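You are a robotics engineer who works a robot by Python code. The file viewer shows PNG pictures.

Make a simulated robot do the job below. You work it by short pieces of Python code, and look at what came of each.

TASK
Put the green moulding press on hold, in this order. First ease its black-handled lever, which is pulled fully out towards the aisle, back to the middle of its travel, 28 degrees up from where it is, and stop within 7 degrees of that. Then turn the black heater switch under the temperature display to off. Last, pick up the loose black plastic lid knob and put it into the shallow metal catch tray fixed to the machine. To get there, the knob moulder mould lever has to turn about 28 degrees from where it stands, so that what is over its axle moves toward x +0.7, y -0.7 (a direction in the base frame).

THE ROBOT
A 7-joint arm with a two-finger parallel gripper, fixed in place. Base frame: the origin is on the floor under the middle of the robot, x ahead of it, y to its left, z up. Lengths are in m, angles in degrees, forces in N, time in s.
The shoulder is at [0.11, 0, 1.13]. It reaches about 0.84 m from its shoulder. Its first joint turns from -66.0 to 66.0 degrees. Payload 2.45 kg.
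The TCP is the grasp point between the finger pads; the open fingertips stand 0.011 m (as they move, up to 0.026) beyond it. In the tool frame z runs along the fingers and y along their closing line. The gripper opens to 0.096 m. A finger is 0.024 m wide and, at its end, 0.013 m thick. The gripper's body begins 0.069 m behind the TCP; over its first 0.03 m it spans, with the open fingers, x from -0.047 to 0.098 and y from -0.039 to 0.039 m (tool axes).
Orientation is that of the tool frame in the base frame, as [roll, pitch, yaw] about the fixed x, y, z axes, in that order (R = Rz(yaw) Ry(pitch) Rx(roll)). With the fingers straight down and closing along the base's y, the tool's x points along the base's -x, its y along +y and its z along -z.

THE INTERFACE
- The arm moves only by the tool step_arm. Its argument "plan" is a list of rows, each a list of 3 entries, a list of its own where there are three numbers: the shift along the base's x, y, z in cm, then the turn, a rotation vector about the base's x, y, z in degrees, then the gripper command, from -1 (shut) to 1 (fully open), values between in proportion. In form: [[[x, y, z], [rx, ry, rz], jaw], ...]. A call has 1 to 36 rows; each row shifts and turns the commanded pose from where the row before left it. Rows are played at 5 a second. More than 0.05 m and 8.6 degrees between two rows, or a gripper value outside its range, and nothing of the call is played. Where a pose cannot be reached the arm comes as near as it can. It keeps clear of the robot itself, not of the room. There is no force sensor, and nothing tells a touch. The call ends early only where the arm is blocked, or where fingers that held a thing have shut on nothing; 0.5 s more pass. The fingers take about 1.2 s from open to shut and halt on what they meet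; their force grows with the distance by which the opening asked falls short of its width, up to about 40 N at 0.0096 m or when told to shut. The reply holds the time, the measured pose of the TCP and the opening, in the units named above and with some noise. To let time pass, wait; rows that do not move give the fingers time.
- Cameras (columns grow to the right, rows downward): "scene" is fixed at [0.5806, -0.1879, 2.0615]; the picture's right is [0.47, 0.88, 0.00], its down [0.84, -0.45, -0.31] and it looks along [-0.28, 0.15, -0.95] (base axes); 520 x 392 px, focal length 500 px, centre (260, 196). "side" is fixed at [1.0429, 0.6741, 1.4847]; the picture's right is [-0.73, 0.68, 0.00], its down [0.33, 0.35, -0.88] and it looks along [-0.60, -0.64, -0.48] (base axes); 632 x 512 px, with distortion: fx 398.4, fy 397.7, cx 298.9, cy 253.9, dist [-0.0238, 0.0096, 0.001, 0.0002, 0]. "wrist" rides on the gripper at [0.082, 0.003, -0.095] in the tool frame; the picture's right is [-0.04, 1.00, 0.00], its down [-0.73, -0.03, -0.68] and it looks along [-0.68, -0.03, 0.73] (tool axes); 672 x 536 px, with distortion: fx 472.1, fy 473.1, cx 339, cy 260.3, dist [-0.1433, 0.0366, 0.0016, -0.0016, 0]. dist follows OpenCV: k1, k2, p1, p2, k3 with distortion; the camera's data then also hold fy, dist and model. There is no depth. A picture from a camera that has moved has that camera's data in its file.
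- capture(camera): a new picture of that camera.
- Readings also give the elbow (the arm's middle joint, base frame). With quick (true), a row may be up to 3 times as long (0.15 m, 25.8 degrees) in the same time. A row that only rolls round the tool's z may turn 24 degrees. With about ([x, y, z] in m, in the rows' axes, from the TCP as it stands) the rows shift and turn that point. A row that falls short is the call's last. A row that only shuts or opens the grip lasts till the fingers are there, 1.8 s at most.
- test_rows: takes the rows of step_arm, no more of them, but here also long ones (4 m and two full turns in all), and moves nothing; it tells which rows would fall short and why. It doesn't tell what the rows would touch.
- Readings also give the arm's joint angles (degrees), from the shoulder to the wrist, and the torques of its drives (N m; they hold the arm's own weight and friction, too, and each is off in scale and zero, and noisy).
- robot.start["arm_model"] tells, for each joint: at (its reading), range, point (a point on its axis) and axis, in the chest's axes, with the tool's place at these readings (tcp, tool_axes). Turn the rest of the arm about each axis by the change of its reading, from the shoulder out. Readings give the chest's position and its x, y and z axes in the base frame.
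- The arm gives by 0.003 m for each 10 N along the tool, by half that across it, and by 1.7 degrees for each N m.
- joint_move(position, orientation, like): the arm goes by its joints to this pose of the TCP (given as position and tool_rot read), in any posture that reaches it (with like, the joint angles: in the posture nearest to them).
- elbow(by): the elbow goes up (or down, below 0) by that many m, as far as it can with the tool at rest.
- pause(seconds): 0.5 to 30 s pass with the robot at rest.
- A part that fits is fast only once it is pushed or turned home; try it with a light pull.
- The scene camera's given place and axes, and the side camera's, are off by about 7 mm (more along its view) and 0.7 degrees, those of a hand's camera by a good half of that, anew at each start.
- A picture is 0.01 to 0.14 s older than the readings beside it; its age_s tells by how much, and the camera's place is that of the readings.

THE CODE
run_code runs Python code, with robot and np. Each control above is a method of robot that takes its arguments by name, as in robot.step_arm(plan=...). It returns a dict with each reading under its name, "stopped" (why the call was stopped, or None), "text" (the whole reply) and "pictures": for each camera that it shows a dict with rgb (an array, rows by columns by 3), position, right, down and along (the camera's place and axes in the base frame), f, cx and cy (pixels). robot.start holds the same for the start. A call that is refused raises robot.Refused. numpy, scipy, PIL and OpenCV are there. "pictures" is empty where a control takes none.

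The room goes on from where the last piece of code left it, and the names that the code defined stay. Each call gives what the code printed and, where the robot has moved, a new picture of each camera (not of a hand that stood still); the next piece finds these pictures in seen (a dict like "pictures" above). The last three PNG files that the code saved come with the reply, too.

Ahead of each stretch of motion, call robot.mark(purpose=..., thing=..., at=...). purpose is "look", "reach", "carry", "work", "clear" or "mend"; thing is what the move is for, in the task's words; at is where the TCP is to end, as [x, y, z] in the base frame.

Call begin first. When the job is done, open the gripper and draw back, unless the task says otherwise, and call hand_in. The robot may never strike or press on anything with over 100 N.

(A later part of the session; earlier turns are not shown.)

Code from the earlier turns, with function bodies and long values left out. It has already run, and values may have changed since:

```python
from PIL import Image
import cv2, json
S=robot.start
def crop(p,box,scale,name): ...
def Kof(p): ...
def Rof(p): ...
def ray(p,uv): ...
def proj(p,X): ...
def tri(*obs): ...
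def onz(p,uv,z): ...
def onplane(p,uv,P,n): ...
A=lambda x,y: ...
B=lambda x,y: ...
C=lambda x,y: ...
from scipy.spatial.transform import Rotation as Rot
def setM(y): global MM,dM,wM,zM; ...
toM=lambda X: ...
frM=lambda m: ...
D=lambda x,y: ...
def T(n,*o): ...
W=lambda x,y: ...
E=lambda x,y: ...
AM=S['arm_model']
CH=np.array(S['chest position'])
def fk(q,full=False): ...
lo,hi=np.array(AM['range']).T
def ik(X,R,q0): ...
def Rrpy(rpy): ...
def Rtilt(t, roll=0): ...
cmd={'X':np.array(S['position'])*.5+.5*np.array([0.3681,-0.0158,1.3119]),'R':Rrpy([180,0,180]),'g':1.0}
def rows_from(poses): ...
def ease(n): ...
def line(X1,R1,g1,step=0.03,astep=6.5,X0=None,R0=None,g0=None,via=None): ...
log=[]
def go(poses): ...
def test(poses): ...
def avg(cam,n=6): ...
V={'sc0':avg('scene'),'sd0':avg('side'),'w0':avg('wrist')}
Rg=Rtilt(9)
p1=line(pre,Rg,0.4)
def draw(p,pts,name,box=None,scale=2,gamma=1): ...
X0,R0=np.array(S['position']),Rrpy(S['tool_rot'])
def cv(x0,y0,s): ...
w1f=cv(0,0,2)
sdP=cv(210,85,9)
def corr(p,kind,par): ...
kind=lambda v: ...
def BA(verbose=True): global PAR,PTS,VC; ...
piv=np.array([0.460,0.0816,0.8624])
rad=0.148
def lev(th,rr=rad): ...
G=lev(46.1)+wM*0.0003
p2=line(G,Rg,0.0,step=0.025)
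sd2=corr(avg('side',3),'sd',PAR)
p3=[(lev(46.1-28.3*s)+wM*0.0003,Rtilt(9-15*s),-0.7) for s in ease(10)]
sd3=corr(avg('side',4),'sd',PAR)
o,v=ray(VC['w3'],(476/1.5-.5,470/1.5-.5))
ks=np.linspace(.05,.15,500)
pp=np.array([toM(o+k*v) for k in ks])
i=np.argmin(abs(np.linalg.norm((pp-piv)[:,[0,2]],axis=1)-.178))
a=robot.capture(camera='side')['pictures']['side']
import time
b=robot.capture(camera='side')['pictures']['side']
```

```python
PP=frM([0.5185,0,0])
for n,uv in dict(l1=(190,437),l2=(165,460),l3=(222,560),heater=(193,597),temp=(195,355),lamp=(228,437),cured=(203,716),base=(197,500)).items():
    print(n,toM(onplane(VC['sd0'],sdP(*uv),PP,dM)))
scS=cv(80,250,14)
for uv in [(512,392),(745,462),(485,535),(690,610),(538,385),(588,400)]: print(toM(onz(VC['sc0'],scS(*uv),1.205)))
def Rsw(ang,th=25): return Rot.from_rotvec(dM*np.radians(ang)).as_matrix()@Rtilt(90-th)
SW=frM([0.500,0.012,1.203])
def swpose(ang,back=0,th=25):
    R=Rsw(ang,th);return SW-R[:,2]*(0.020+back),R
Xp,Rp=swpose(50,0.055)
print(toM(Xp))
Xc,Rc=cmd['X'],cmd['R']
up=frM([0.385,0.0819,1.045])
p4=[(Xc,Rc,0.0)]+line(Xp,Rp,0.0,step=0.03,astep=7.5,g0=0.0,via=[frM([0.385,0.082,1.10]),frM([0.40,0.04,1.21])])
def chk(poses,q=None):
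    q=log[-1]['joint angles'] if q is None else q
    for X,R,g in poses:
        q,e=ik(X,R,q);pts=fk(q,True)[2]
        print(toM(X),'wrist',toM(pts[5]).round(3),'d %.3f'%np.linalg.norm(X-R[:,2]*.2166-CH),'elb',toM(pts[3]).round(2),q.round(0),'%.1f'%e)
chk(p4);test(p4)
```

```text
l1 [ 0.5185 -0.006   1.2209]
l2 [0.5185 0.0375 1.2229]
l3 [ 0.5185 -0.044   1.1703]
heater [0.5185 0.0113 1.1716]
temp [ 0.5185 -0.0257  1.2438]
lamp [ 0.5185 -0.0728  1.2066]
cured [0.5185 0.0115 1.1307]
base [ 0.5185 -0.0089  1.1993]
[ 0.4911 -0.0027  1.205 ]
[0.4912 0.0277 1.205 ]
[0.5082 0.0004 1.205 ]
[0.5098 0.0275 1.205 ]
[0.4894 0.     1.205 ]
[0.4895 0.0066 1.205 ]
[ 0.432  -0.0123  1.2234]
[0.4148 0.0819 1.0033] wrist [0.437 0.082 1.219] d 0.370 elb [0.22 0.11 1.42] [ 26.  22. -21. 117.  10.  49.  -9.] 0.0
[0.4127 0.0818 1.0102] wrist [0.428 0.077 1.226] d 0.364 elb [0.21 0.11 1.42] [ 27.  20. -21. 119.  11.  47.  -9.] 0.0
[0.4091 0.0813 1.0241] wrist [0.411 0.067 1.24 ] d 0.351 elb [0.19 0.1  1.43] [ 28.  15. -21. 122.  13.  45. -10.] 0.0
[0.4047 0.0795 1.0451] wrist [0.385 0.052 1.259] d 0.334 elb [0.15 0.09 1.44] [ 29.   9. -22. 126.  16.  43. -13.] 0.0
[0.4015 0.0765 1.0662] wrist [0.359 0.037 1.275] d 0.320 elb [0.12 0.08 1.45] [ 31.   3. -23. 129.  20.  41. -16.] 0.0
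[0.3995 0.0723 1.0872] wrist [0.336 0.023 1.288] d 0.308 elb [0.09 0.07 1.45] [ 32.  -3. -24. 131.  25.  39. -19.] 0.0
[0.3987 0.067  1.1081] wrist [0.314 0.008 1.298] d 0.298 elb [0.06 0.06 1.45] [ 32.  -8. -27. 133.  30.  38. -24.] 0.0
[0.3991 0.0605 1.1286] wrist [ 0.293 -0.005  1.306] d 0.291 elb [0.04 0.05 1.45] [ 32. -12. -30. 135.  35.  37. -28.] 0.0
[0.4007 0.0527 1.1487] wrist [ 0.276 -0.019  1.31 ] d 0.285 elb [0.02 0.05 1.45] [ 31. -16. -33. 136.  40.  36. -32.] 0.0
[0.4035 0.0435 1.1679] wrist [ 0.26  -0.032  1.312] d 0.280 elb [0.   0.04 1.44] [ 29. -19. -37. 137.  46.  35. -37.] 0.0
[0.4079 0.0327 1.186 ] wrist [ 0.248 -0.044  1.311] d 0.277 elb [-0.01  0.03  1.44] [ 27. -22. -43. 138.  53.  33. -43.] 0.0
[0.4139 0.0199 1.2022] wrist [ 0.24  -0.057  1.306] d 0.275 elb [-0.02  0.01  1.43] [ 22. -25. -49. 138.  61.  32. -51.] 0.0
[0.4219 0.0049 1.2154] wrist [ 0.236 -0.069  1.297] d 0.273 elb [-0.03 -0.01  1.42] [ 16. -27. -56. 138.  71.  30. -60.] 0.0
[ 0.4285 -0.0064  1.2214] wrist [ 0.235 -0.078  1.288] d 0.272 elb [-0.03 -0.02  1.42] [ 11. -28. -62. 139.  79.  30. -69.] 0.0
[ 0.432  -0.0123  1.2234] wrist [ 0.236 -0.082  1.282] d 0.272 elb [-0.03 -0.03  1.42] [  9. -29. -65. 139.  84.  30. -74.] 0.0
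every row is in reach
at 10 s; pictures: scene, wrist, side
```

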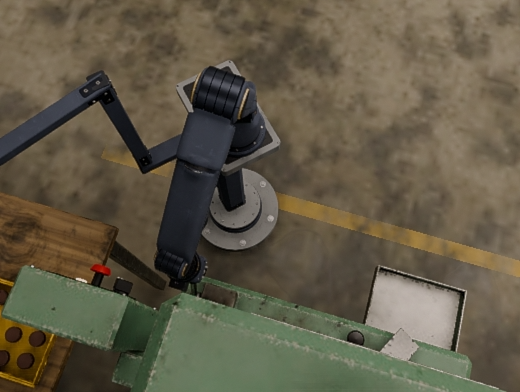

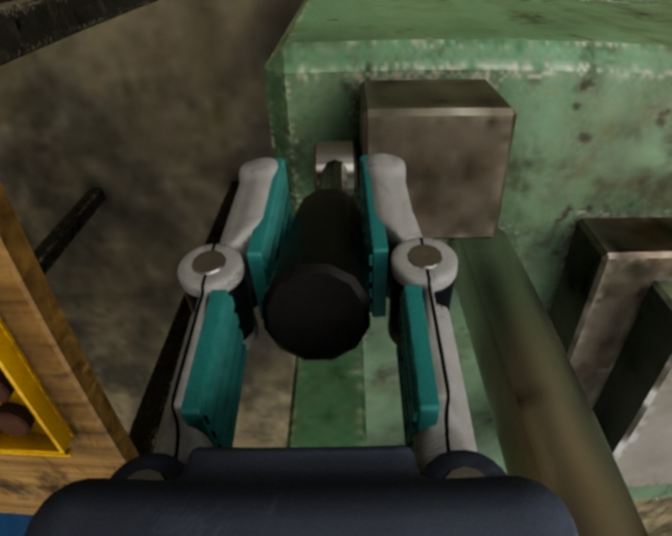

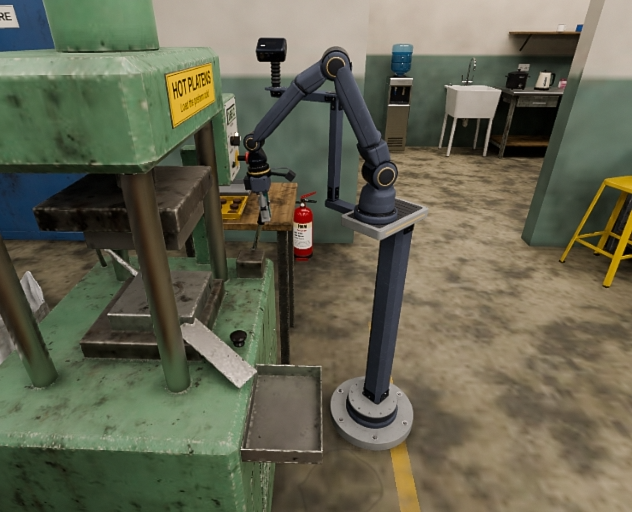

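```python
T('post top',(VC['sc0'],(98,78)),(VC['sd0'],(337,93)))
T('post bot',(VC['sc0'],(145,165)),(VC['sd0'],(331,203)))
SW=frM([0.500,0.013,1.202])
Xp,Rp=swpose(45,0.055)
p4=[(Xc,Rc,0.1)]+line(Xp,Rp,0.1,step=0.03,astep=7.5,g0=0.1,via=[frM([0.385,0.084,1.11]),frM([0.40,0.04,1.21])])
Xg,Rg2=swpose(45)
p5=line(Xg,Rg2,-0.3,X0=Xp,R0=Rp,g0=.1)
p6=[(*swpose(45-90*s),-1) for s in ease(14)]
chk(p4+p5+p6);test(p4+p5+p6)
```

```text
post top [ 0.0587 -0.2194  1.3219] M [ 0.1957 -0.1154  1.3219] [array([-0.2,  1.2]), array([ 0.6, -0.3])]
post bot [ 0.0658 -0.2252  0.9543] M [ 0.2047 -0.1145  0.9543] [array([ 0.1, -0.5]), array([-0.3,  0.1])]
[0.4148 0.0819 1.0033] wrist [0.437 0.082 1.219] d 0.370 elb [0.22 0.11 1.42] [ 26.  22. -21. 117.  10.  49.  -9.] 0.0
[0.4127 0.082  1.0109] wrist [0.428 0.077 1.227] d 0.363 elb [0.21 0.11 1.42] [ 27.  19. -21. 119.  11.  47.  -9.] 0.0
[0.409  0.0817 1.0261] wrist [0.408 0.068 1.242] d 0.349 elb [0.18 0.1  1.43] [ 27.  14. -21. 122.  13.  45. -10.] 0.0
[0.4045 0.08   1.0492] wrist [0.38  0.053 1.263] d 0.331 elb [0.15 0.09 1.45] [ 29.   7. -22. 126.  16.  42. -12.] 0.0
[0.4013 0.077  1.0722] wrist [0.353 0.039 1.28 ] d 0.316 elb [0.11 0.07 1.45] [ 30.   1. -23. 129.  19.  40. -15.] 0.0
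[0.3993 0.0725 1.0953] wrist [0.327 0.025 1.294] d 0.303 elb [0.08 0.07 1.45] [ 31.  -5. -25. 132.  24.  38. -18.] 0.0
[0.3987 0.0665 1.118 ] wrist [0.304 0.01  1.304] d 0.294 elb [0.05 0.06 1.45] [ 31. -11. -27. 134.  28.  36. -22.] 0.0
[0.3995 0.0589 1.1402] wrist [ 0.283 -0.004  1.312] d 0.286 elb [0.02 0.05 1.45] [ 30. -15. -31. 136.  33.  34. -26.] 0.0
[0.4019 0.0496 1.1617] wrist [ 0.265 -0.018  1.316] d 0.281 elb [-0.    0.04  1.44] [ 28. -20. -35. 137.  39.  32. -31.] 0.0
[0.406  0.0383 1.1819] wrist [ 0.251 -0.031  1.316] d 0.277 elb [-0.02  0.02  1.43] [ 25. -23. -40. 138.  45.  30. -37.] 0.0
[0.4122 0.0248 1.2001] wrist [ 0.241 -0.045  1.313] d 0.274 elb [-0.03  0.    1.42] [ 19. -28. -47. 138.  51.  26. -43.] 0.0
[0.4208 0.0089 1.2151] wrist [ 0.236 -0.059  1.304] d 0.272 elb [-0.04 -0.03  1.41] [ 10. -33. -55. 139.  57.  20. -50.] 0.0
[ 0.428  -0.0031  1.2221] wrist [ 0.235 -0.069  1.295] d 0.271 elb [-0.05 -0.07  1.39] [  2. -40. -61. 139.  60.  14. -55.] 0.0
[ 0.432  -0.0094  1.2244] wrist [ 0.236 -0.074  1.289] d 0.271 elb [-0.05 -0.1   1.37] [ -2. -44. -63. 139.  60.  10. -57.] 0.0
[ 0.457  -0.0012  1.2162] wrist [ 0.261 -0.066  1.281] d 0.277 elb [-0.02 -0.13  1.35] [-14. -48. -68. 138.  60.   1. -58.] 0.0
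[0.4819 0.007  1.208 ] wrist [ 0.286 -0.058  1.273] d 0.286 elb [ 0.02 -0.06  1.42] [-13. -27. -76. 136. 104.  21. -96.] 0.0
[0.4819 0.0073 1.2082] wrist [ 0.286 -0.054  1.276] d 0.286 elb [ 0.02 -0.05  1.42] [-12. -26. -74. 136. 104.  21. -97.] 0.0
[0.4819 0.0079 1.2087] wrist [ 0.286 -0.048  1.281] d 0.286 elb [ 0.02 -0.04  1.43] [  -9.  -25.  -71.  136.  105.   19. -100.] 0.0
[0.4819 0.0088 1.2093] wrist [ 0.286 -0.037  1.289] d 0.286 elb [ 0.02 -0.02  1.43] [  -5.  -22.  -65.  136.  107.   17. -106.] 0.0
[0.4819 0.0098 1.2098] wrist [ 0.286 -0.025  1.294] d 0.284 elb [ 0.02 -0.01  1.44] [   1.  -20.  -59.  136.  111.   15. -113.] 0.0
[0.4819 0.0108 1.2102] wrist [ 0.286 -0.013  1.299] d 0.283 elb [0.02 0.01 1.44] [   9.  -18.  -50.  136.  117.   13. -122.] 0.0
[0.4819 0.0119 1.2104] wrist [0.286 0.    1.301] d 0.280 elb [0.03 0.03 1.45] [  18.  -16.  -40.  137.  125.   12. -133.] 0.0
[0.4819 0.013  1.2105] wrist [0.286 0.013 1.302] d 0.278 elb [0.03 0.05 1.45] [  31.  -14.  -27.  137.  135.   12. -147.] 0.0
[0.4819 0.0141 1.2104] wrist [0.286 0.026 1.301] d 0.274 elb [0.03 0.07 1.45] [  45.  -13.  -12.  138.  147.   12. -162.] 0.0
[0.4819 0.0152 1.2102] wrist [0.286 0.039 1.299] d 0.271 elb [0.03 0.1  1.45] [  64.  -13.    8.  139.  155.   13. -172.] 0.2
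[0.4819 0.0162 1.2098] wrist [0.286 0.038 1.305] d 0.266 elb [0.03 0.1  1.45] [  64.  -14.    7.  138.  148.   11. -172.] 11.6
[0.4819 0.0172 1.2093] wrist [0.286 0.039 1.311] d 0.262 elb [0.03 0.1  1.45] [  64.  -15.    8.  137.  142.    8. -172.] 22.6
[0.4819 0.0181 1.2087] wrist [0.288 0.042 1.318] d 0.257 elb [0.02 0.1  1.45] [  64.  -15.    8.  136.  136.    5. -172.] 33.0
[0.4819 0.0187 1.2082] wrist [0.289 0.045 1.323] d 0.254 elb [0.02 0.1  1.45] [  64.  -16.    9.  135.  132.    3. -172.] 39.6
[0.4819 0.019  1.208 ] wrist [0.289 0.047 1.325] d 0.252 elb [0.02 0.1  1.45] [  64.  -16.    9.  135.  130.    2. -172.] 42.8
would fall short: row 26, 27, 28, 29 (row 26: joint 1, 7 at its end (1 is at the shoulder); short by 0.002 m and 7.0 degrees; another posture of the arm reaches the last pose)
at 10 s; pictures: scene, wrist, side
```

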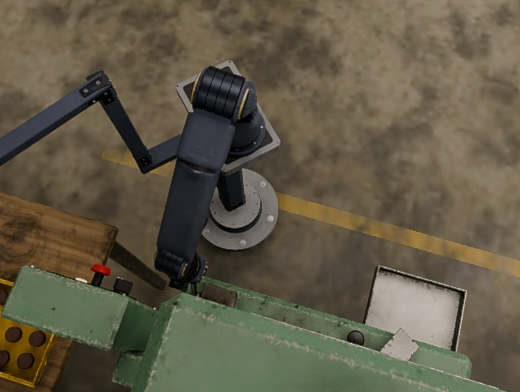

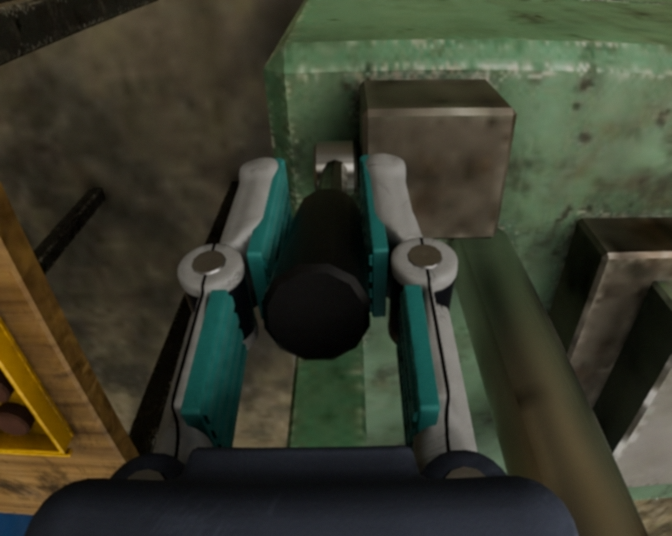

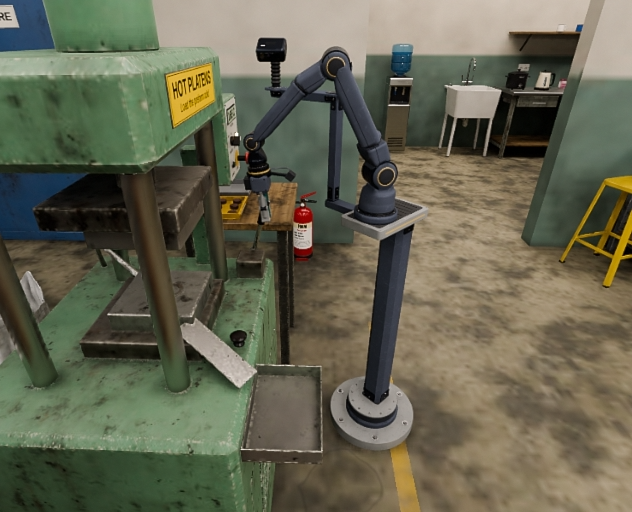

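```python
draw(V['sc0'],[],'a.png',(0,55,220,185),6,.6)
draw(V['sd1'],[],'b.png',(250,30,370,230),5.5,.6)
def jac(q):
    R=np.eye(3);t=np.zeros(3);P=[];Ax=[]
    for i in range(7):
        p=np.array(AM['point'][i]);ax=np.array(AM['axis'][i]);ax=ax/np.linalg.norm(ax)
        P.append(R@p+t+CH);Ax.append(R@ax)
        Ri=cv2.Rodrigues(ax*np.radians(q[i]-AM['at'][i]))[0]
        t=R@(p-Ri@p)+t;R=R@Ri
    X=R@np.array(AM['tcp'])+t+CH; Rt=R@np.array(AM['tool_axes']).T
    P=np.array(P);Ax=np.array(Ax)
    return X,Rt,np.vstack([np.cross(Ax,X-P).T,Ax.T]),P,Ax
def sim(poses,q,X,R,sub=3,lam=1e-4):
    q=np.array(q,float);out=[]
    for X1_,R1_,g in poses:
        rv=Rot.from_matrix(R1_@R.T).as_rotvec()
        for s in np.arange(1,sub+1)/sub:
            Xs=X+(X1_-X)*s;Rs=cv2.Rodrigues(rv*s)[0]@R
            for it in range(4):
                x,r_,J,_,_=jac(q);e=np.r_[Xs-x,.3*Rot.from_matrix(Rs@r_.T).as_rotvec()];J[3:]*=.3
                q=np.clip(q+np.degrees(J.T@np.linalg.solve(J@J.T+lam*np.eye(6),e)),lo,hi)
        X,R=X1_,R1_;out.append((q.copy(),np.linalg.norm(e)))
    return out
print(sim(p1,S['joint angles'],X0,R0)[-1][0].round(1),log[0]['joint angles'])
print(sim(p2,log[0]['joint angles'],*p1[-1][:2])[-1][0].round(1),log[1]['joint angles'])
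print(sim(p3,log[1]['joint angles'],*p2[-1][:2])[-1][0].round(1),log[2]['joint angles'])
```

```text
[ 21.3 -14.4 -17.9 135.3  -6.9  49.6   9.6] [21.2, -14.2, -18.2, 135.2, -6.5, 49.7, 9.1]
[ 27.   12.5 -17.6 143.8  13.7  15.7 -12.4] [26.9, 12.7, -17.9, 143.5, 14.6, 16.0, -13.3]
[ 26.2  21.8 -20.9 117.4  10.   48.6  -8.6] [26.1, 22.1, -20.9, 117.1, 9.9, 48.9, -8.3]
at 10 s; pictures: a.png, b.png
```

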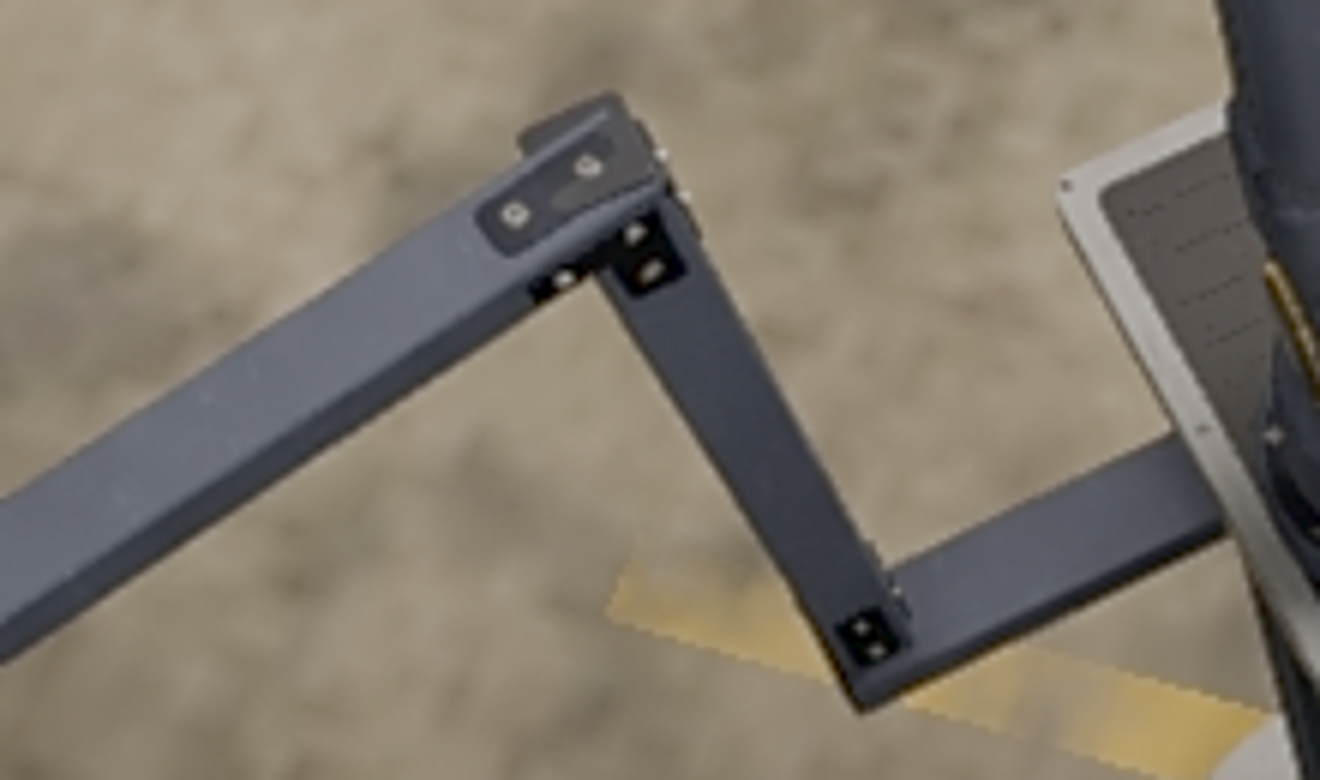

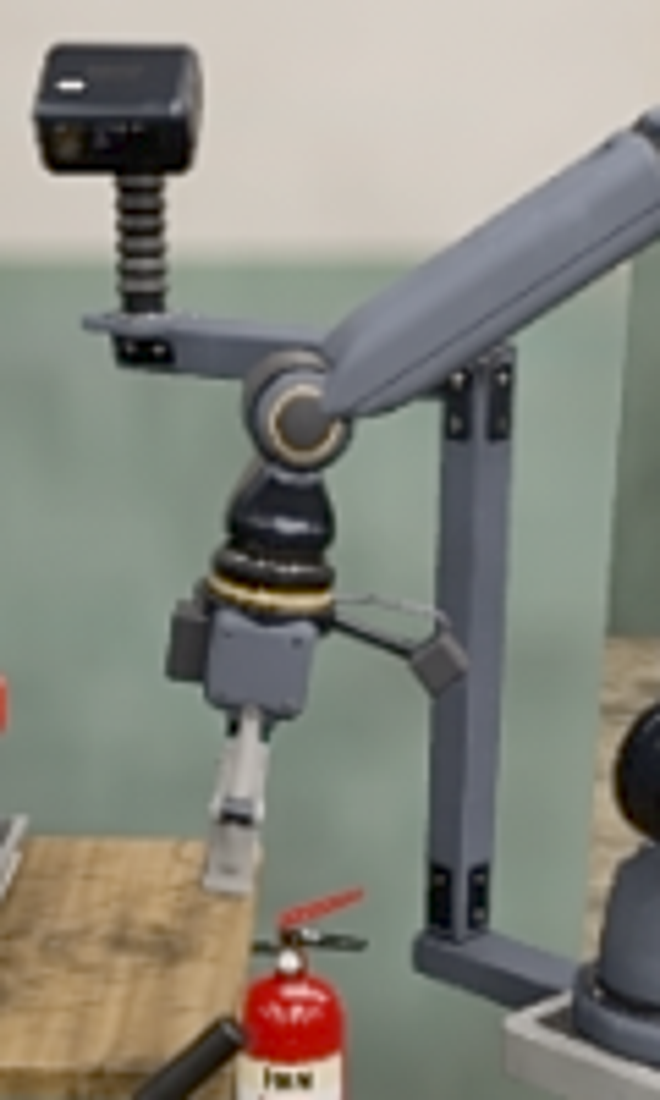

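```python
def segd(p,q,a,b):
    s=np.linspace(0,1,25)[:,None];P=p+(q-p)*s;t=np.clip((P-a)@(b-a)/((b-a)@(b-a)),0,1)[:,None];return np.linalg.norm(P-(a+t*(b-a)),axis=1).min()
BR=[(np.array([.056,-.219,.95]),np.array([.056,-.219,1.31])),(np.array([.056,-.219,1.31]),np.array([.095,-.55,1.31]))]
def clear(q):
    X,R,J,P,Ax=jac(q);segs=[(P[1],P[3]),(P[3],P[5]),(P[4],P[5]),(P[5],X)]
    return min(segd(*s,*b) for s in segs for b in BR)
def show(poses,q=None):
    o=sim(poses,log[-1]['joint angles'] if q is None else q,cmd['X'],cmd['R'])
    for (X,R,g),(q,e) in zip(poses,o):
        P=jac(q)[3];print(toM(X).round(3),'w',toM(P[5]).round(3),'e',toM(P[3]).round(2),q.round(0),'err %.4f clr %.3f'%(e,clear(q)))
def Rpyr(p,y,r): # pitch down, yaw to the left, roll clockwise; machine frame
    return Rot.from_rotvec(zM*np.radians(y)).as_matrix()@Rtilt(90-p,r)
def planA(pp,yp,k,tcp):
    base=line(frM(tcp),Rpyr(pp,yp,45),0.1,step=0.03,astep=7,g0=0.1,via=[frM([0.39,0.084,1.11]),frM([0.41,0.04,1.20])])
    e=ease(len(base))
    return [(b[0],Rpyr(96+(pp-96)*s,yp*s**k,45*s**1.3),.1) for b,s in zip(base,e)]
pA=planA(18,6,1,[0.448,0.007,1.212])
Xg,Rg2=swpose(45,0,12)
pB=line(Xg,Rg2,-0.3,step=.015,astep=4,X0=pA[-1][0],R0=pA[-1][1],g0=.1)
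pC=[(*swpose(45-90*s,0,12+9*s),-1) for s in ease(14)]
show(pA+pB+pC);test(pA+pB+pC)
```

```text
[0.413 0.082 1.009] w [0.429 0.082 1.225] e [0.21 0.11 1.42] [ 26.  20. -21. 119.   9.  47.  -8.] err 0.0000 clr 0.217
[0.411 0.082 1.022] w [0.411 0.082 1.238] e [0.19 0.11 1.43] [ 24.  15. -22. 122.   8.  44.  -6.] err 0.0000 clr 0.218
[0.408 0.081 1.04 ] w [0.385 0.08  1.255] e [0.15 0.1  1.44] [ 22.   9. -23. 126.   6.  40.  -2.] err 0.0000 clr 0.217
[0.406 0.079 1.058] w [0.361 0.078 1.27 ] e [0.12 0.08 1.45] [ 21.   3. -24. 129.   3.  36.   3.] err 0.0000 clr 0.210
[0.404 0.076 1.077] w [0.337 0.074 1.283] e [0.09 0.07 1.45] [ 21.  -3. -24. 133.  -1.  32.   8.] err 0.0000 clr 0.199
[0.404 0.073 1.095] w [0.316 0.069 1.293] e [0.06 0.06 1.45] [ 22.  -8. -23. 135.  -4.  28.  13.] err 0.0000 clr 0.189
[0.404 0.068 1.113] w [0.296 0.063 1.3  ] e [0.04 0.05 1.45] [ 23. -13. -22. 137.  -6.  25.  17.] err 0.0000 clr 0.181
[0.406 0.062 1.13 ] w [0.279 0.055 1.306] e [0.01 0.04 1.44] [ 25. -17. -21. 139.  -7.  21.  20.] err 0.0000 clr 0.173
[0.409 0.056 1.148] w [0.264 0.046 1.309] e [-0.    0.04  1.44] [ 26. -21. -22. 141.  -6.  17.  20.] err 0.0000 clr 0.165
[0.413 0.048 1.164] w [0.252 0.037 1.309] e [-0.02  0.03  1.43] [ 25. -24. -25. 142.  -5.  12.  20.] err 0.0000 clr 0.154
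[0.418 0.04  1.18 ] w [0.244 0.025 1.307] e [-0.03  0.02  1.43] [ 22. -26. -29. 143.  -3.   7.  19.] err 0.0000 clr 0.142
[0.426 0.03  1.193] w [0.239 0.013 1.302] e [-0.03 -0.    1.42] [ 17. -29. -36. 144.  -2.   1.  19.] err 0.0000 clr 0.127
[0.436 0.019 1.205] w [ 0.239 -0.     1.293] e [-0.03 -0.03  1.42] [  9. -31. -45. 145.  -2.  -5.  19.] err 0.0000 clr 0.110
[0.444 0.011 1.21 ] w [ 0.241 -0.01   1.284] e [-0.03 -0.05  1.41] [  3. -33. -52. 145.  -3. -10.  19.] err 0.0000 clr 0.097
[0.448 0.007 1.212] w [ 0.243 -0.015  1.279] e [-0.02 -0.06  1.4 ] [ -1. -34. -55. 145.  -4. -13.  20.] err 0.0000 clr 0.090
[0.453 0.008 1.211] w [ 0.247 -0.016  1.272] e [-0.02 -0.07  1.4 ] [ -4. -35. -59. 145.  -5. -16.  20.] err 0.0000 clr 0.085
[0.464 0.009 1.208] w [ 0.255 -0.018  1.258] e [-0.   -0.08  1.4 ] [-12. -36. -66. 145.  -8. -21.  19.] err 0.0000 clr 0.075
[0.475 0.01  1.206] w [ 0.264 -0.021  1.244] e [ 0.02 -0.1   1.39] [-19. -37. -73. 145. -11. -27.  19.] err 0.0000 clr 0.062
[0.48  0.01  1.205] w [ 0.269 -0.022  1.237] e [ 0.03 -0.11  1.39] [-22. -38. -76. 145. -13. -30.  18.] err 0.0000 clr 0.056
[0.48  0.01  1.205] w [ 0.269 -0.021  1.239] e [ 0.03 -0.1   1.39] [-21. -37. -75. 145. -13. -29.  18.] err 0.0000 clr 0.059
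[0.48  0.01  1.206] w [ 0.269 -0.019  1.243] e [ 0.03 -0.09  1.4 ] [-19. -34. -74. 145. -14. -28.  16.] err 0.0000 clr 0.065
[0.481 0.011 1.206] w [ 0.27  -0.015  1.25 ] e [ 0.03 -0.07  1.41] [-16. -31. -71. 144. -15. -27.  13.] err 0.0000 clr 0.077
[0.481 0.011 1.207] w [ 0.271 -0.009  1.256] e [ 0.03 -0.05  1.42] [-13. -27. -68. 144. -15. -26.  10.] err 0.0000 clr 0.090
[0.481 0.012 1.207] w [ 0.271 -0.003  1.261] e [ 0.03 -0.03  1.43] [ -8. -23. -63. 144. -15. -25.   6.] err 0.0000 clr 0.103
[0.481 0.012 1.207] w [0.272 0.005 1.266] e [ 0.03 -0.01  1.44] [ -2. -20. -57. 143. -14. -25.   1.] err 0.0000 clr 0.116
[0.481 0.013 1.208] w [0.273 0.013 1.269] e [0.03 0.01 1.44] [  5. -18. -50. 143. -11. -24.  -6.] err 0.0000 clr 0.128
[0.481 0.014 1.208] w [0.274 0.022 1.272] e [0.03 0.02 1.45] [ 12. -16. -42. 143.  -6. -24. -14.] err 0.0000 clr 0.140
[0.481 0.015 1.208] w [0.275 0.032 1.273] e [0.03 0.04 1.45] [ 19. -14. -34. 144.   0. -24. -24.] err 0.0000 clr 0.151
[0.481 0.015 1.208] w [0.276 0.042 1.272] e [0.03 0.05 1.45] [ 25. -13. -26. 144.   7. -25. -36.] err 0.0000 clr 0.162
[0.481 0.016 1.208] w [0.277 0.052 1.27 ] e [0.04 0.06 1.45] [ 30. -12. -19. 144.  15. -27. -47.] err 0.0000 clr 0.172
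[0.481 0.017 1.207] w [0.278 0.063 1.267] e [0.04 0.06 1.45] [ 33. -11. -14. 144.  22. -29. -59.] err 0.0000 clr 0.181
[0.481 0.018 1.207] w [0.279 0.07  1.264] e [0.05 0.07 1.45] [ 35. -11. -11. 145.  26. -32. -66.] err 0.0000 clr 0.186
[0.481 0.018 1.207] w [0.279 0.073 1.262] e [0.05 0.07 1.45] [ 35. -10. -10. 145.  28. -33. -69.] err 0.0000 clr 0.189
every row is in reach
at 10 s; pictures: scene, wrist, side
```

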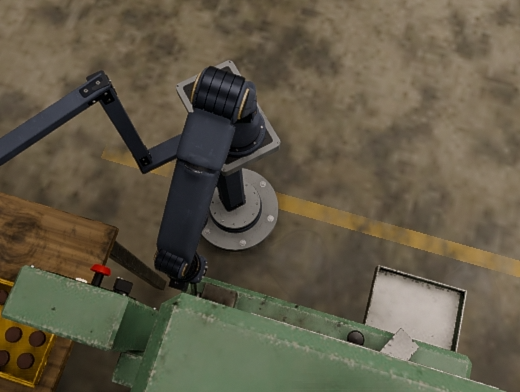

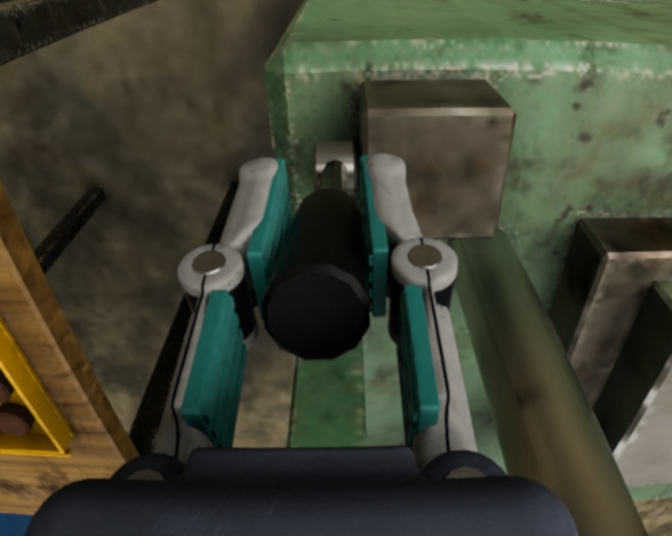

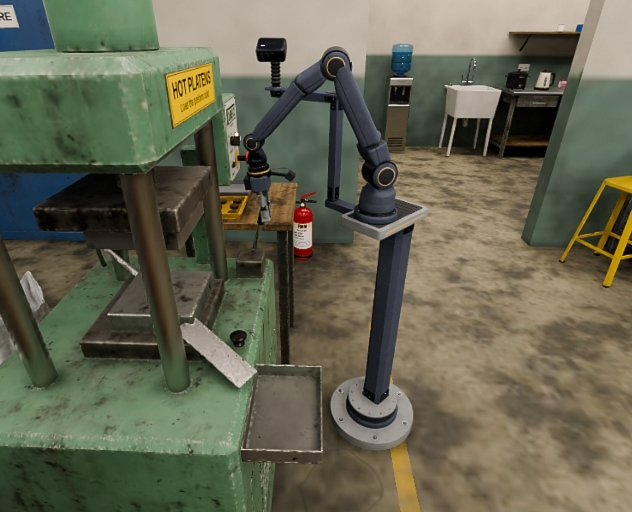

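```python
def planA(x,tcp=(0.450,0.010,1.211),pp=17):
    y1,y2,y3,r1,r2=x
    base=line(frM(tcp),Rpyr(pp,4,45),0.1,step=0.03,astep=6.3,g0=0.1,via=[frM([0.39,0.084,1.11]),frM([0.42,0.04,1.20])])
    e=ease(len(base));bz=lambda s,a,b,c:3*(1-s)**2*s*a+3*(1-s)*s*s*b+s**3*c
    return [(b[0],Rpyr(96+(pp-96)*s,bz(s,y1,y2,y3),bz(s,r1,r2,45)),.1) for b,s in zip(base,e)]
q00=log[-1]['joint angles']
for x in [(0,0,3,10,30),(0,-10,3,10,30),(0,-20,3,10,30),(10,-20,3,10,30),(20,-15,3,10,30),(0,-10,0,10,30),(0,-20,6,10,30),(0,-15,6,10,30),(20,-10,6,10,30),(0,-10,3,30,45),(0,-10,3,0,10)]:
    pA=planA(x);pB=line(Xg,Rg2,-0.3,step=.015,astep=4,X0=pA[-1][0],R0=pA[-1][1],g0=.1)
    o=sim(pA+pB+pC,q00,cmd['X'],cmd['R'],sub=2);Q=np.array([k[0] for k in o])
    print(x,Q[len(pA)-1].round(),Q[len(pA)+len(pB)-1].round(),Q[-1].round(),'clr %.3f'%min(clear(q) for q in Q),'maxstep',abs(np.diff(Q,axis=0)).max().round(),'err %.4f'%max(k[1] for k in o))
```

```text
(0, 0, 3, 10, 30) [  8. -27. -48. 146. -15. -18.  37.] [-17. -26. -76. 145. -29. -34.  41.] [ 44. -10.  -2. 145.  26. -32. -66.] clr 0.077 maxstep 13.0 err 0.0000
(0, -10, 3, 10, 30) [ 20. -22. -41. 146. -33. -21.  57.] [  9.  -7. -60. 145. -45. -47.  67.] [ 51. -10.   5. 145.  24. -32. -64.] clr 0.111 maxstep 13.0 err 0.0000
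(0, -20, 3, 10, 30) [ 45. -17. -21. 146. -48. -28.  76.] [ 46.  -4. -25. 145. -47. -51.  72.] [ 64. -11.  17. 145.  21. -31. -59.] clr 0.118 maxstep 15.0 err 0.0060
(10, -20, 3, 10, 30) [ 28. -20. -35. 146. -39. -23.  65.] [ 24.  -5. -47. 145. -46. -49.  70.] [ 57. -10.  10. 145.  23. -31. -62.] clr 0.115 maxstep 13.0 err 0.0000
(20, -15, 3, 10, 30) [  9. -27. -48. 146. -17. -19.  39.] [-16. -25. -76. 145. -31. -35.  44.] [ 44. -10.  -1. 145.  26. -32. -66.] clr 0.081 maxstep 13.0 err 0.0000
(0, -10, 0, 10, 30) [ 34. -19. -27. 147. -31. -23.  61.] [ 30.  -5. -41. 145. -46. -50.  70.] [ 60. -11.  13. 145.  22. -31. -61.] clr 0.116 maxstep 14.0 err 0.0017
(0, -20, 6, 10, 30) [ 28. -19. -37. 146. -51. -26.  74.] [ 28.  -5. -43. 145. -46. -50.  70.] [ 59. -10.  12. 145.  22. -31. -61.] clr 0.112 maxstep 14.0 err 0.0000
(0, -15, 6, 10, 30) [ 15. -24. -47. 146. -42. -21.  62.] [  7.  -8. -62. 145. -45. -47.  66.] [ 51. -10.   5. 145.  25. -32. -64.] clr 0.106 maxstep 13.0 err 0.0000
(20, -10, 6, 10, 30) [ -1. -33. -56. 146.  -7. -15.  23.] [-21. -36. -76. 145. -15. -30.  22.] [ 37. -10.  -8. 145.  28. -33. -68.] clr 0.059 maxstep 12.0 err 0.0000
(0, -10, 3, 30, 45) [ 27. -20. -35. 146. -39. -23.  64.] [ 23.  -5. -47. 145. -46. -49.  69.] [ 57. -10.  10. 145.  23. -31. -62.] clr 0.115 maxstep 13.0 err 0.0000
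(0, -10, 3, 0, 10) [ 15. -24. -44. 146. -27. -20.  51.] [ -4. -12. -71. 145. -42. -43.  61.] [ 48. -10.   2. 145.  25. -32. -65.] clr 0.103 maxstep 13.0 err 0.0000
at 10 s; pictures: none, as the robot has not moved
```

```python
pA=planA((0,-12,4,10,30),tcp=(0.450,0.010,1.212),pp=19)
Xg,Rg2=swpose(45,0,13)
pB=line(Xg,Rg2,-0.3,step=.015,astep=4,X0=pA[-1][0],R0=pA[-1][1],g0=.1)
pC=[(*swpose(45-90*s,0,13+8*s),-1) for s in ease(14)]
show(pA+pB+pC);test(pA+pB+pC)
print(max(np.linalg.norm(k[1]) for k in rows_from(pA)))
```

```text
[0.414 0.082 1.009] w [0.429 0.082 1.225] e [0.21 0.11 1.42] [ 26.  20. -21. 119.  10.  47.  -8.] err 0.0000 clr 0.217
[0.411 0.082 1.02 ] w [0.413 0.082 1.237] e [0.19 0.11 1.43] [ 24.  16. -22. 122.   9.  44.  -5.] err 0.0000 clr 0.218
[0.409 0.081 1.037] w [0.39  0.081 1.253] e [0.16 0.1  1.44] [ 22.  10. -24. 125.   6.  40.  -0.] err 0.0000 clr 0.218
[0.407 0.08  1.054] w [0.367 0.08  1.267] e [0.13 0.09 1.45] [ 20.   5. -25. 128.   3.  37.   6.] err 0.0000 clr 0.214
[0.406 0.077 1.071] w [0.346 0.079 1.279] e [0.1  0.08 1.45] [ 19.  -1. -25. 131.  -2.  33.  15.] err 0.0000 clr 0.205
[0.406 0.074 1.087] w [0.326 0.078 1.289] e [0.08 0.06 1.45] [ 19.  -6. -24. 134.  -7.  30.  24.] err 0.0000 clr 0.197
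[0.406 0.07  1.104] w [0.308 0.076 1.297] e [0.05 0.06 1.45] [ 21. -10. -21. 136. -13.  27.  32.] err 0.0000 clr 0.192
[0.408 0.066 1.12 ] w [0.292 0.074 1.303] e [0.03 0.05 1.45] [ 25. -14. -18. 138. -18.  24.  40.] err 0.0000 clr 0.189
[0.41  0.061 1.136] w [0.278 0.071 1.307] e [0.01 0.05 1.45] [ 29. -17. -14. 140. -21.  20.  46.] err 0.0000 clr 0.186
[0.414 0.054 1.152] w [0.265 0.065 1.309] e [-0.    0.06  1.44] [ 33. -20. -12. 141. -23.  16.  50.] err 0.0000 clr 0.183
[0.418 0.048 1.167] w [0.255 0.058 1.309] e [-0.01  0.06  1.44] [ 36. -22. -11. 142. -23.  11.  52.] err 0.0000 clr 0.177
[0.424 0.04  1.181] w [0.248 0.048 1.307] e [-0.02  0.06  1.44] [ 36. -23. -13. 144. -23.   5.  53.] err 0.0000 clr 0.168
[0.431 0.031 1.194] w [0.243 0.035 1.302] e [-0.02  0.05  1.43] [ 33. -24. -19. 145. -23.  -2.  52.] err 0.0000 clr 0.154
[0.439 0.021 1.205] w [0.242 0.018 1.294] e [-0.02  0.03  1.43] [ 25. -24. -30. 145. -25.  -8.  52.] err 0.0000 clr 0.136
[0.446 0.014 1.21 ] w [0.244 0.004 1.287] e [-0.02  0.01  1.43] [ 18. -25. -39. 145. -29. -13.  53.] err 0.0000 clr 0.121
[0.45  0.01  1.212] w [ 0.246 -0.004  1.283] e [-0.01  0.    1.43] [ 14. -25. -44. 145. -32. -16.  54.] err 0.0000 clr 0.112
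[0.455 0.01  1.211] w [ 0.249 -0.008  1.276] e [-0.01 -0.    1.43] [ 11. -24. -48. 145. -33. -19.  55.] err 0.0000 clr 0.108
[0.465 0.01  1.209] w [ 0.257 -0.015  1.261] e [ 0.01 -0.    1.44] [  5. -21. -56. 145. -37. -27.  56.] err 0.0000 clr 0.102
[0.475 0.01  1.206] w [ 0.265 -0.021  1.247] e [0.04 0.   1.44] [ -1. -17. -66. 145. -41. -36.  59.] err 0.0000 clr 0.099
[0.481 0.01  1.205] w [ 0.269 -0.025  1.24 ] e [0.05 0.01 1.44] [ -5. -14. -72. 144. -43. -41.  61.] err 0.0000 clr 0.100
[0.481 0.01  1.205] w [ 0.27  -0.024  1.242] e [0.05 0.01 1.44] [ -4. -14. -70. 144. -43. -40.  59.] err 0.0000 clr 0.101
[0.481 0.01  1.206] w [ 0.27  -0.021  1.246] e [0.05 0.01 1.44] [ -1. -14. -66. 144. -43. -38.  55.] err 0.0000 clr 0.104
[0.481 0.011 1.206] w [ 0.271 -0.016  1.253] e [0.04 0.02 1.45] [  3. -14. -61. 144. -41. -35.  47.] err 0.0000 clr 0.108
[0.481 0.011 1.207] w [ 0.271 -0.01   1.259] e [0.04 0.02 1.45] [  7. -14. -55. 143. -38. -32.  39.] err 0.0000 clr 0.114
[0.481 0.012 1.207] w [ 0.272 -0.004  1.264] e [0.04 0.03 1.45] [ 11. -14. -50. 143. -34. -29.  30.] err 0.0000 clr 0.121
[0.481 0.012 1.208] w [0.273 0.004 1.268] e [0.04 0.03 1.45] [ 16. -14. -43. 143. -29. -27.  20.] err 0.0000 clr 0.129
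[0.481 0.013 1.208] w [0.274 0.013 1.271] e [0.03 0.04 1.45] [ 21. -14. -37. 143. -23. -25.  10.] err 0.0000 clr 0.138
[0.481 0.014 1.208] w [0.275 0.022 1.273] e [0.03 0.05 1.45] [ 27. -13. -29. 143. -16. -24.  -2.] err 0.0000 clr 0.147
[0.481 0.015 1.208] w [0.275 0.032 1.274] e [0.03 0.06 1.45] [ 33. -13. -21. 143.  -8. -24. -15.] err 0.0000 clr 0.157
[0.481 0.015 1.208] w [0.276 0.042 1.273] e [0.04 0.07 1.45] [ 39. -12. -14. 144.   1. -24. -28.] err 0.0000 clr 0.167
[0.481 0.016 1.208] w [0.277 0.053 1.271] e [0.04 0.07 1.45] [ 44. -12.  -7. 144.  10. -26. -41.] err 0.0000 clr 0.177
[0.481 0.017 1.208] w [0.278 0.063 1.267] e [0.04 0.08 1.45] [ 47. -11.  -1. 144.  18. -28. -53.] err 0.0000 clr 0.186
[0.481 0.018 1.207] w [0.279 0.07  1.264] e [0.05 0.08 1.45] [ 49. -11.   2. 145.  23. -31. -61.] err 0.0000 clr 0.191
[0.481 0.018 1.207] w [0.279 0.073 1.262] e [0.05 0.08 1.45] [ 50. -10.   3. 145.  25. -32. -64.] err 0.0000 clr 0.194
every row is in reach
6.7837495819009295
at 10 s; pictures: scene, wrist, side
```

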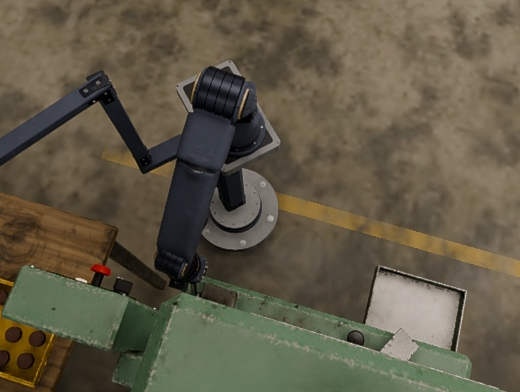

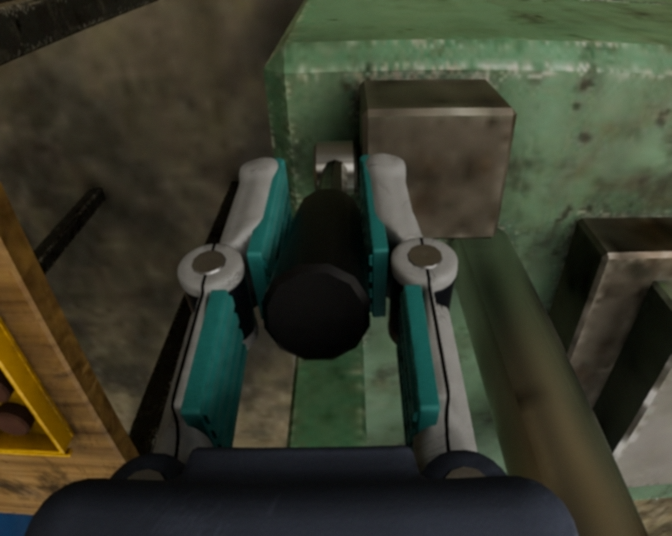

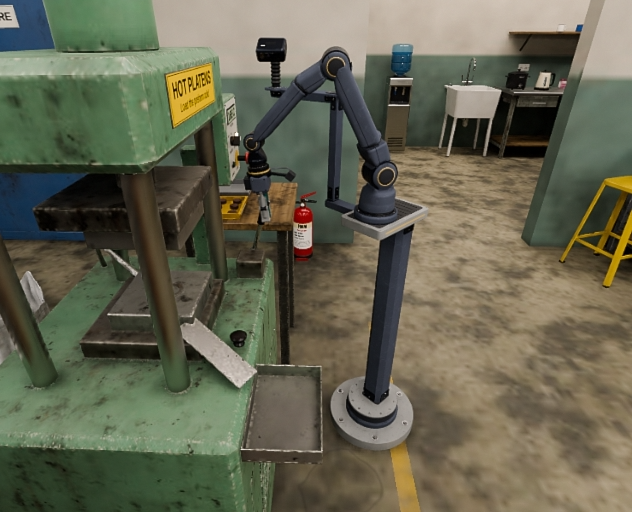

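```python
robot.mark(purpose="clear",thing="black-handled lever",at=[float(v) for v in cmd['X']])
r=go([(cmd['X'],cmd['R'],0.1)])
assert r['grip_width']>0.045
robot.mark(purpose="reach",thing="black heater switch",at=[float(v) for v in Xg])
r=go(pA)
V['w4']=avg('wrist',4);VC['w4']=corr(V['w4'],'w',PAR);sd4=corr(avg('side',4),'sd',PAR);sc4=corr(avg('scene',4),'sc',PAR)
draw(VC['w4'],[SW,frM([.491,.013,1.202])],'a.png',None,2,.7)
draw(sd4,[lev(t,k) for t in (11.1,18.1,25.1) for k in (.1,.178)]+[frM(piv)],'b.png',(200,80,360,290),5,.8)
```

```text
time: 11.3
position: [0.3543, -0.2309, 1.0042]
tool_rot: [-179.9, -6.1, 135.5]
grip_width: 0.0524
joint angles: [26.0, 21.8, -20.9, 117.3, 9.8, 48.7, -8.3]
joint torques: [0.24, -8.0, -0.73, -3.03, -0.01, 0.29, -0.13]
elbow: [0.2348, -0.0711, 1.4202]
joints allow a turn about the tool's z of: [230.0, -180.0]
chest position: [0.11, 0.0006, 1.1293]
chest axes: [[1.0, 0.0, 0.0], [0.0, 1.0, 0.0], [0.0, 0.0, 1.0]]
M meas [0.4145 0.0836 1.0042] M cmd [0.4148 0.0819 1.0033] rot err [-0.0008  0.141   0.0105] stopped None
time: 14.9
position: [0.3282, -0.3087, 1.213]
tool_rot: [116.1, 42.1, 67.8]
grip_width: 0.0524
joint angles: [13.7, -25.2, -44.7, 144.7, -31.2, -15.4, 53.5]
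joint torques: [0.49, -1.28, 1.09, -4.04, 0.01, -1.77, -0.14]
elbow: [-0.0132, 0.0083, 1.4312]
joints allow a turn about the tool's z of: [220.0, -260.0]
chest position: [0.11, 0.0006, 1.1293]
chest axes: [[1.0, 0.0, 0.0], [0.0, 1.0, 0.0], [0.0, 0.0, 1.0]]
M meas [0.4505 0.0099 1.213 ] M cmd [0.45  0.01  1.212] rot err [-0.0932  0.1476  0.1753] stopped None
at 15 s; pictures: scene, wrist, side, a.png, b.png
```

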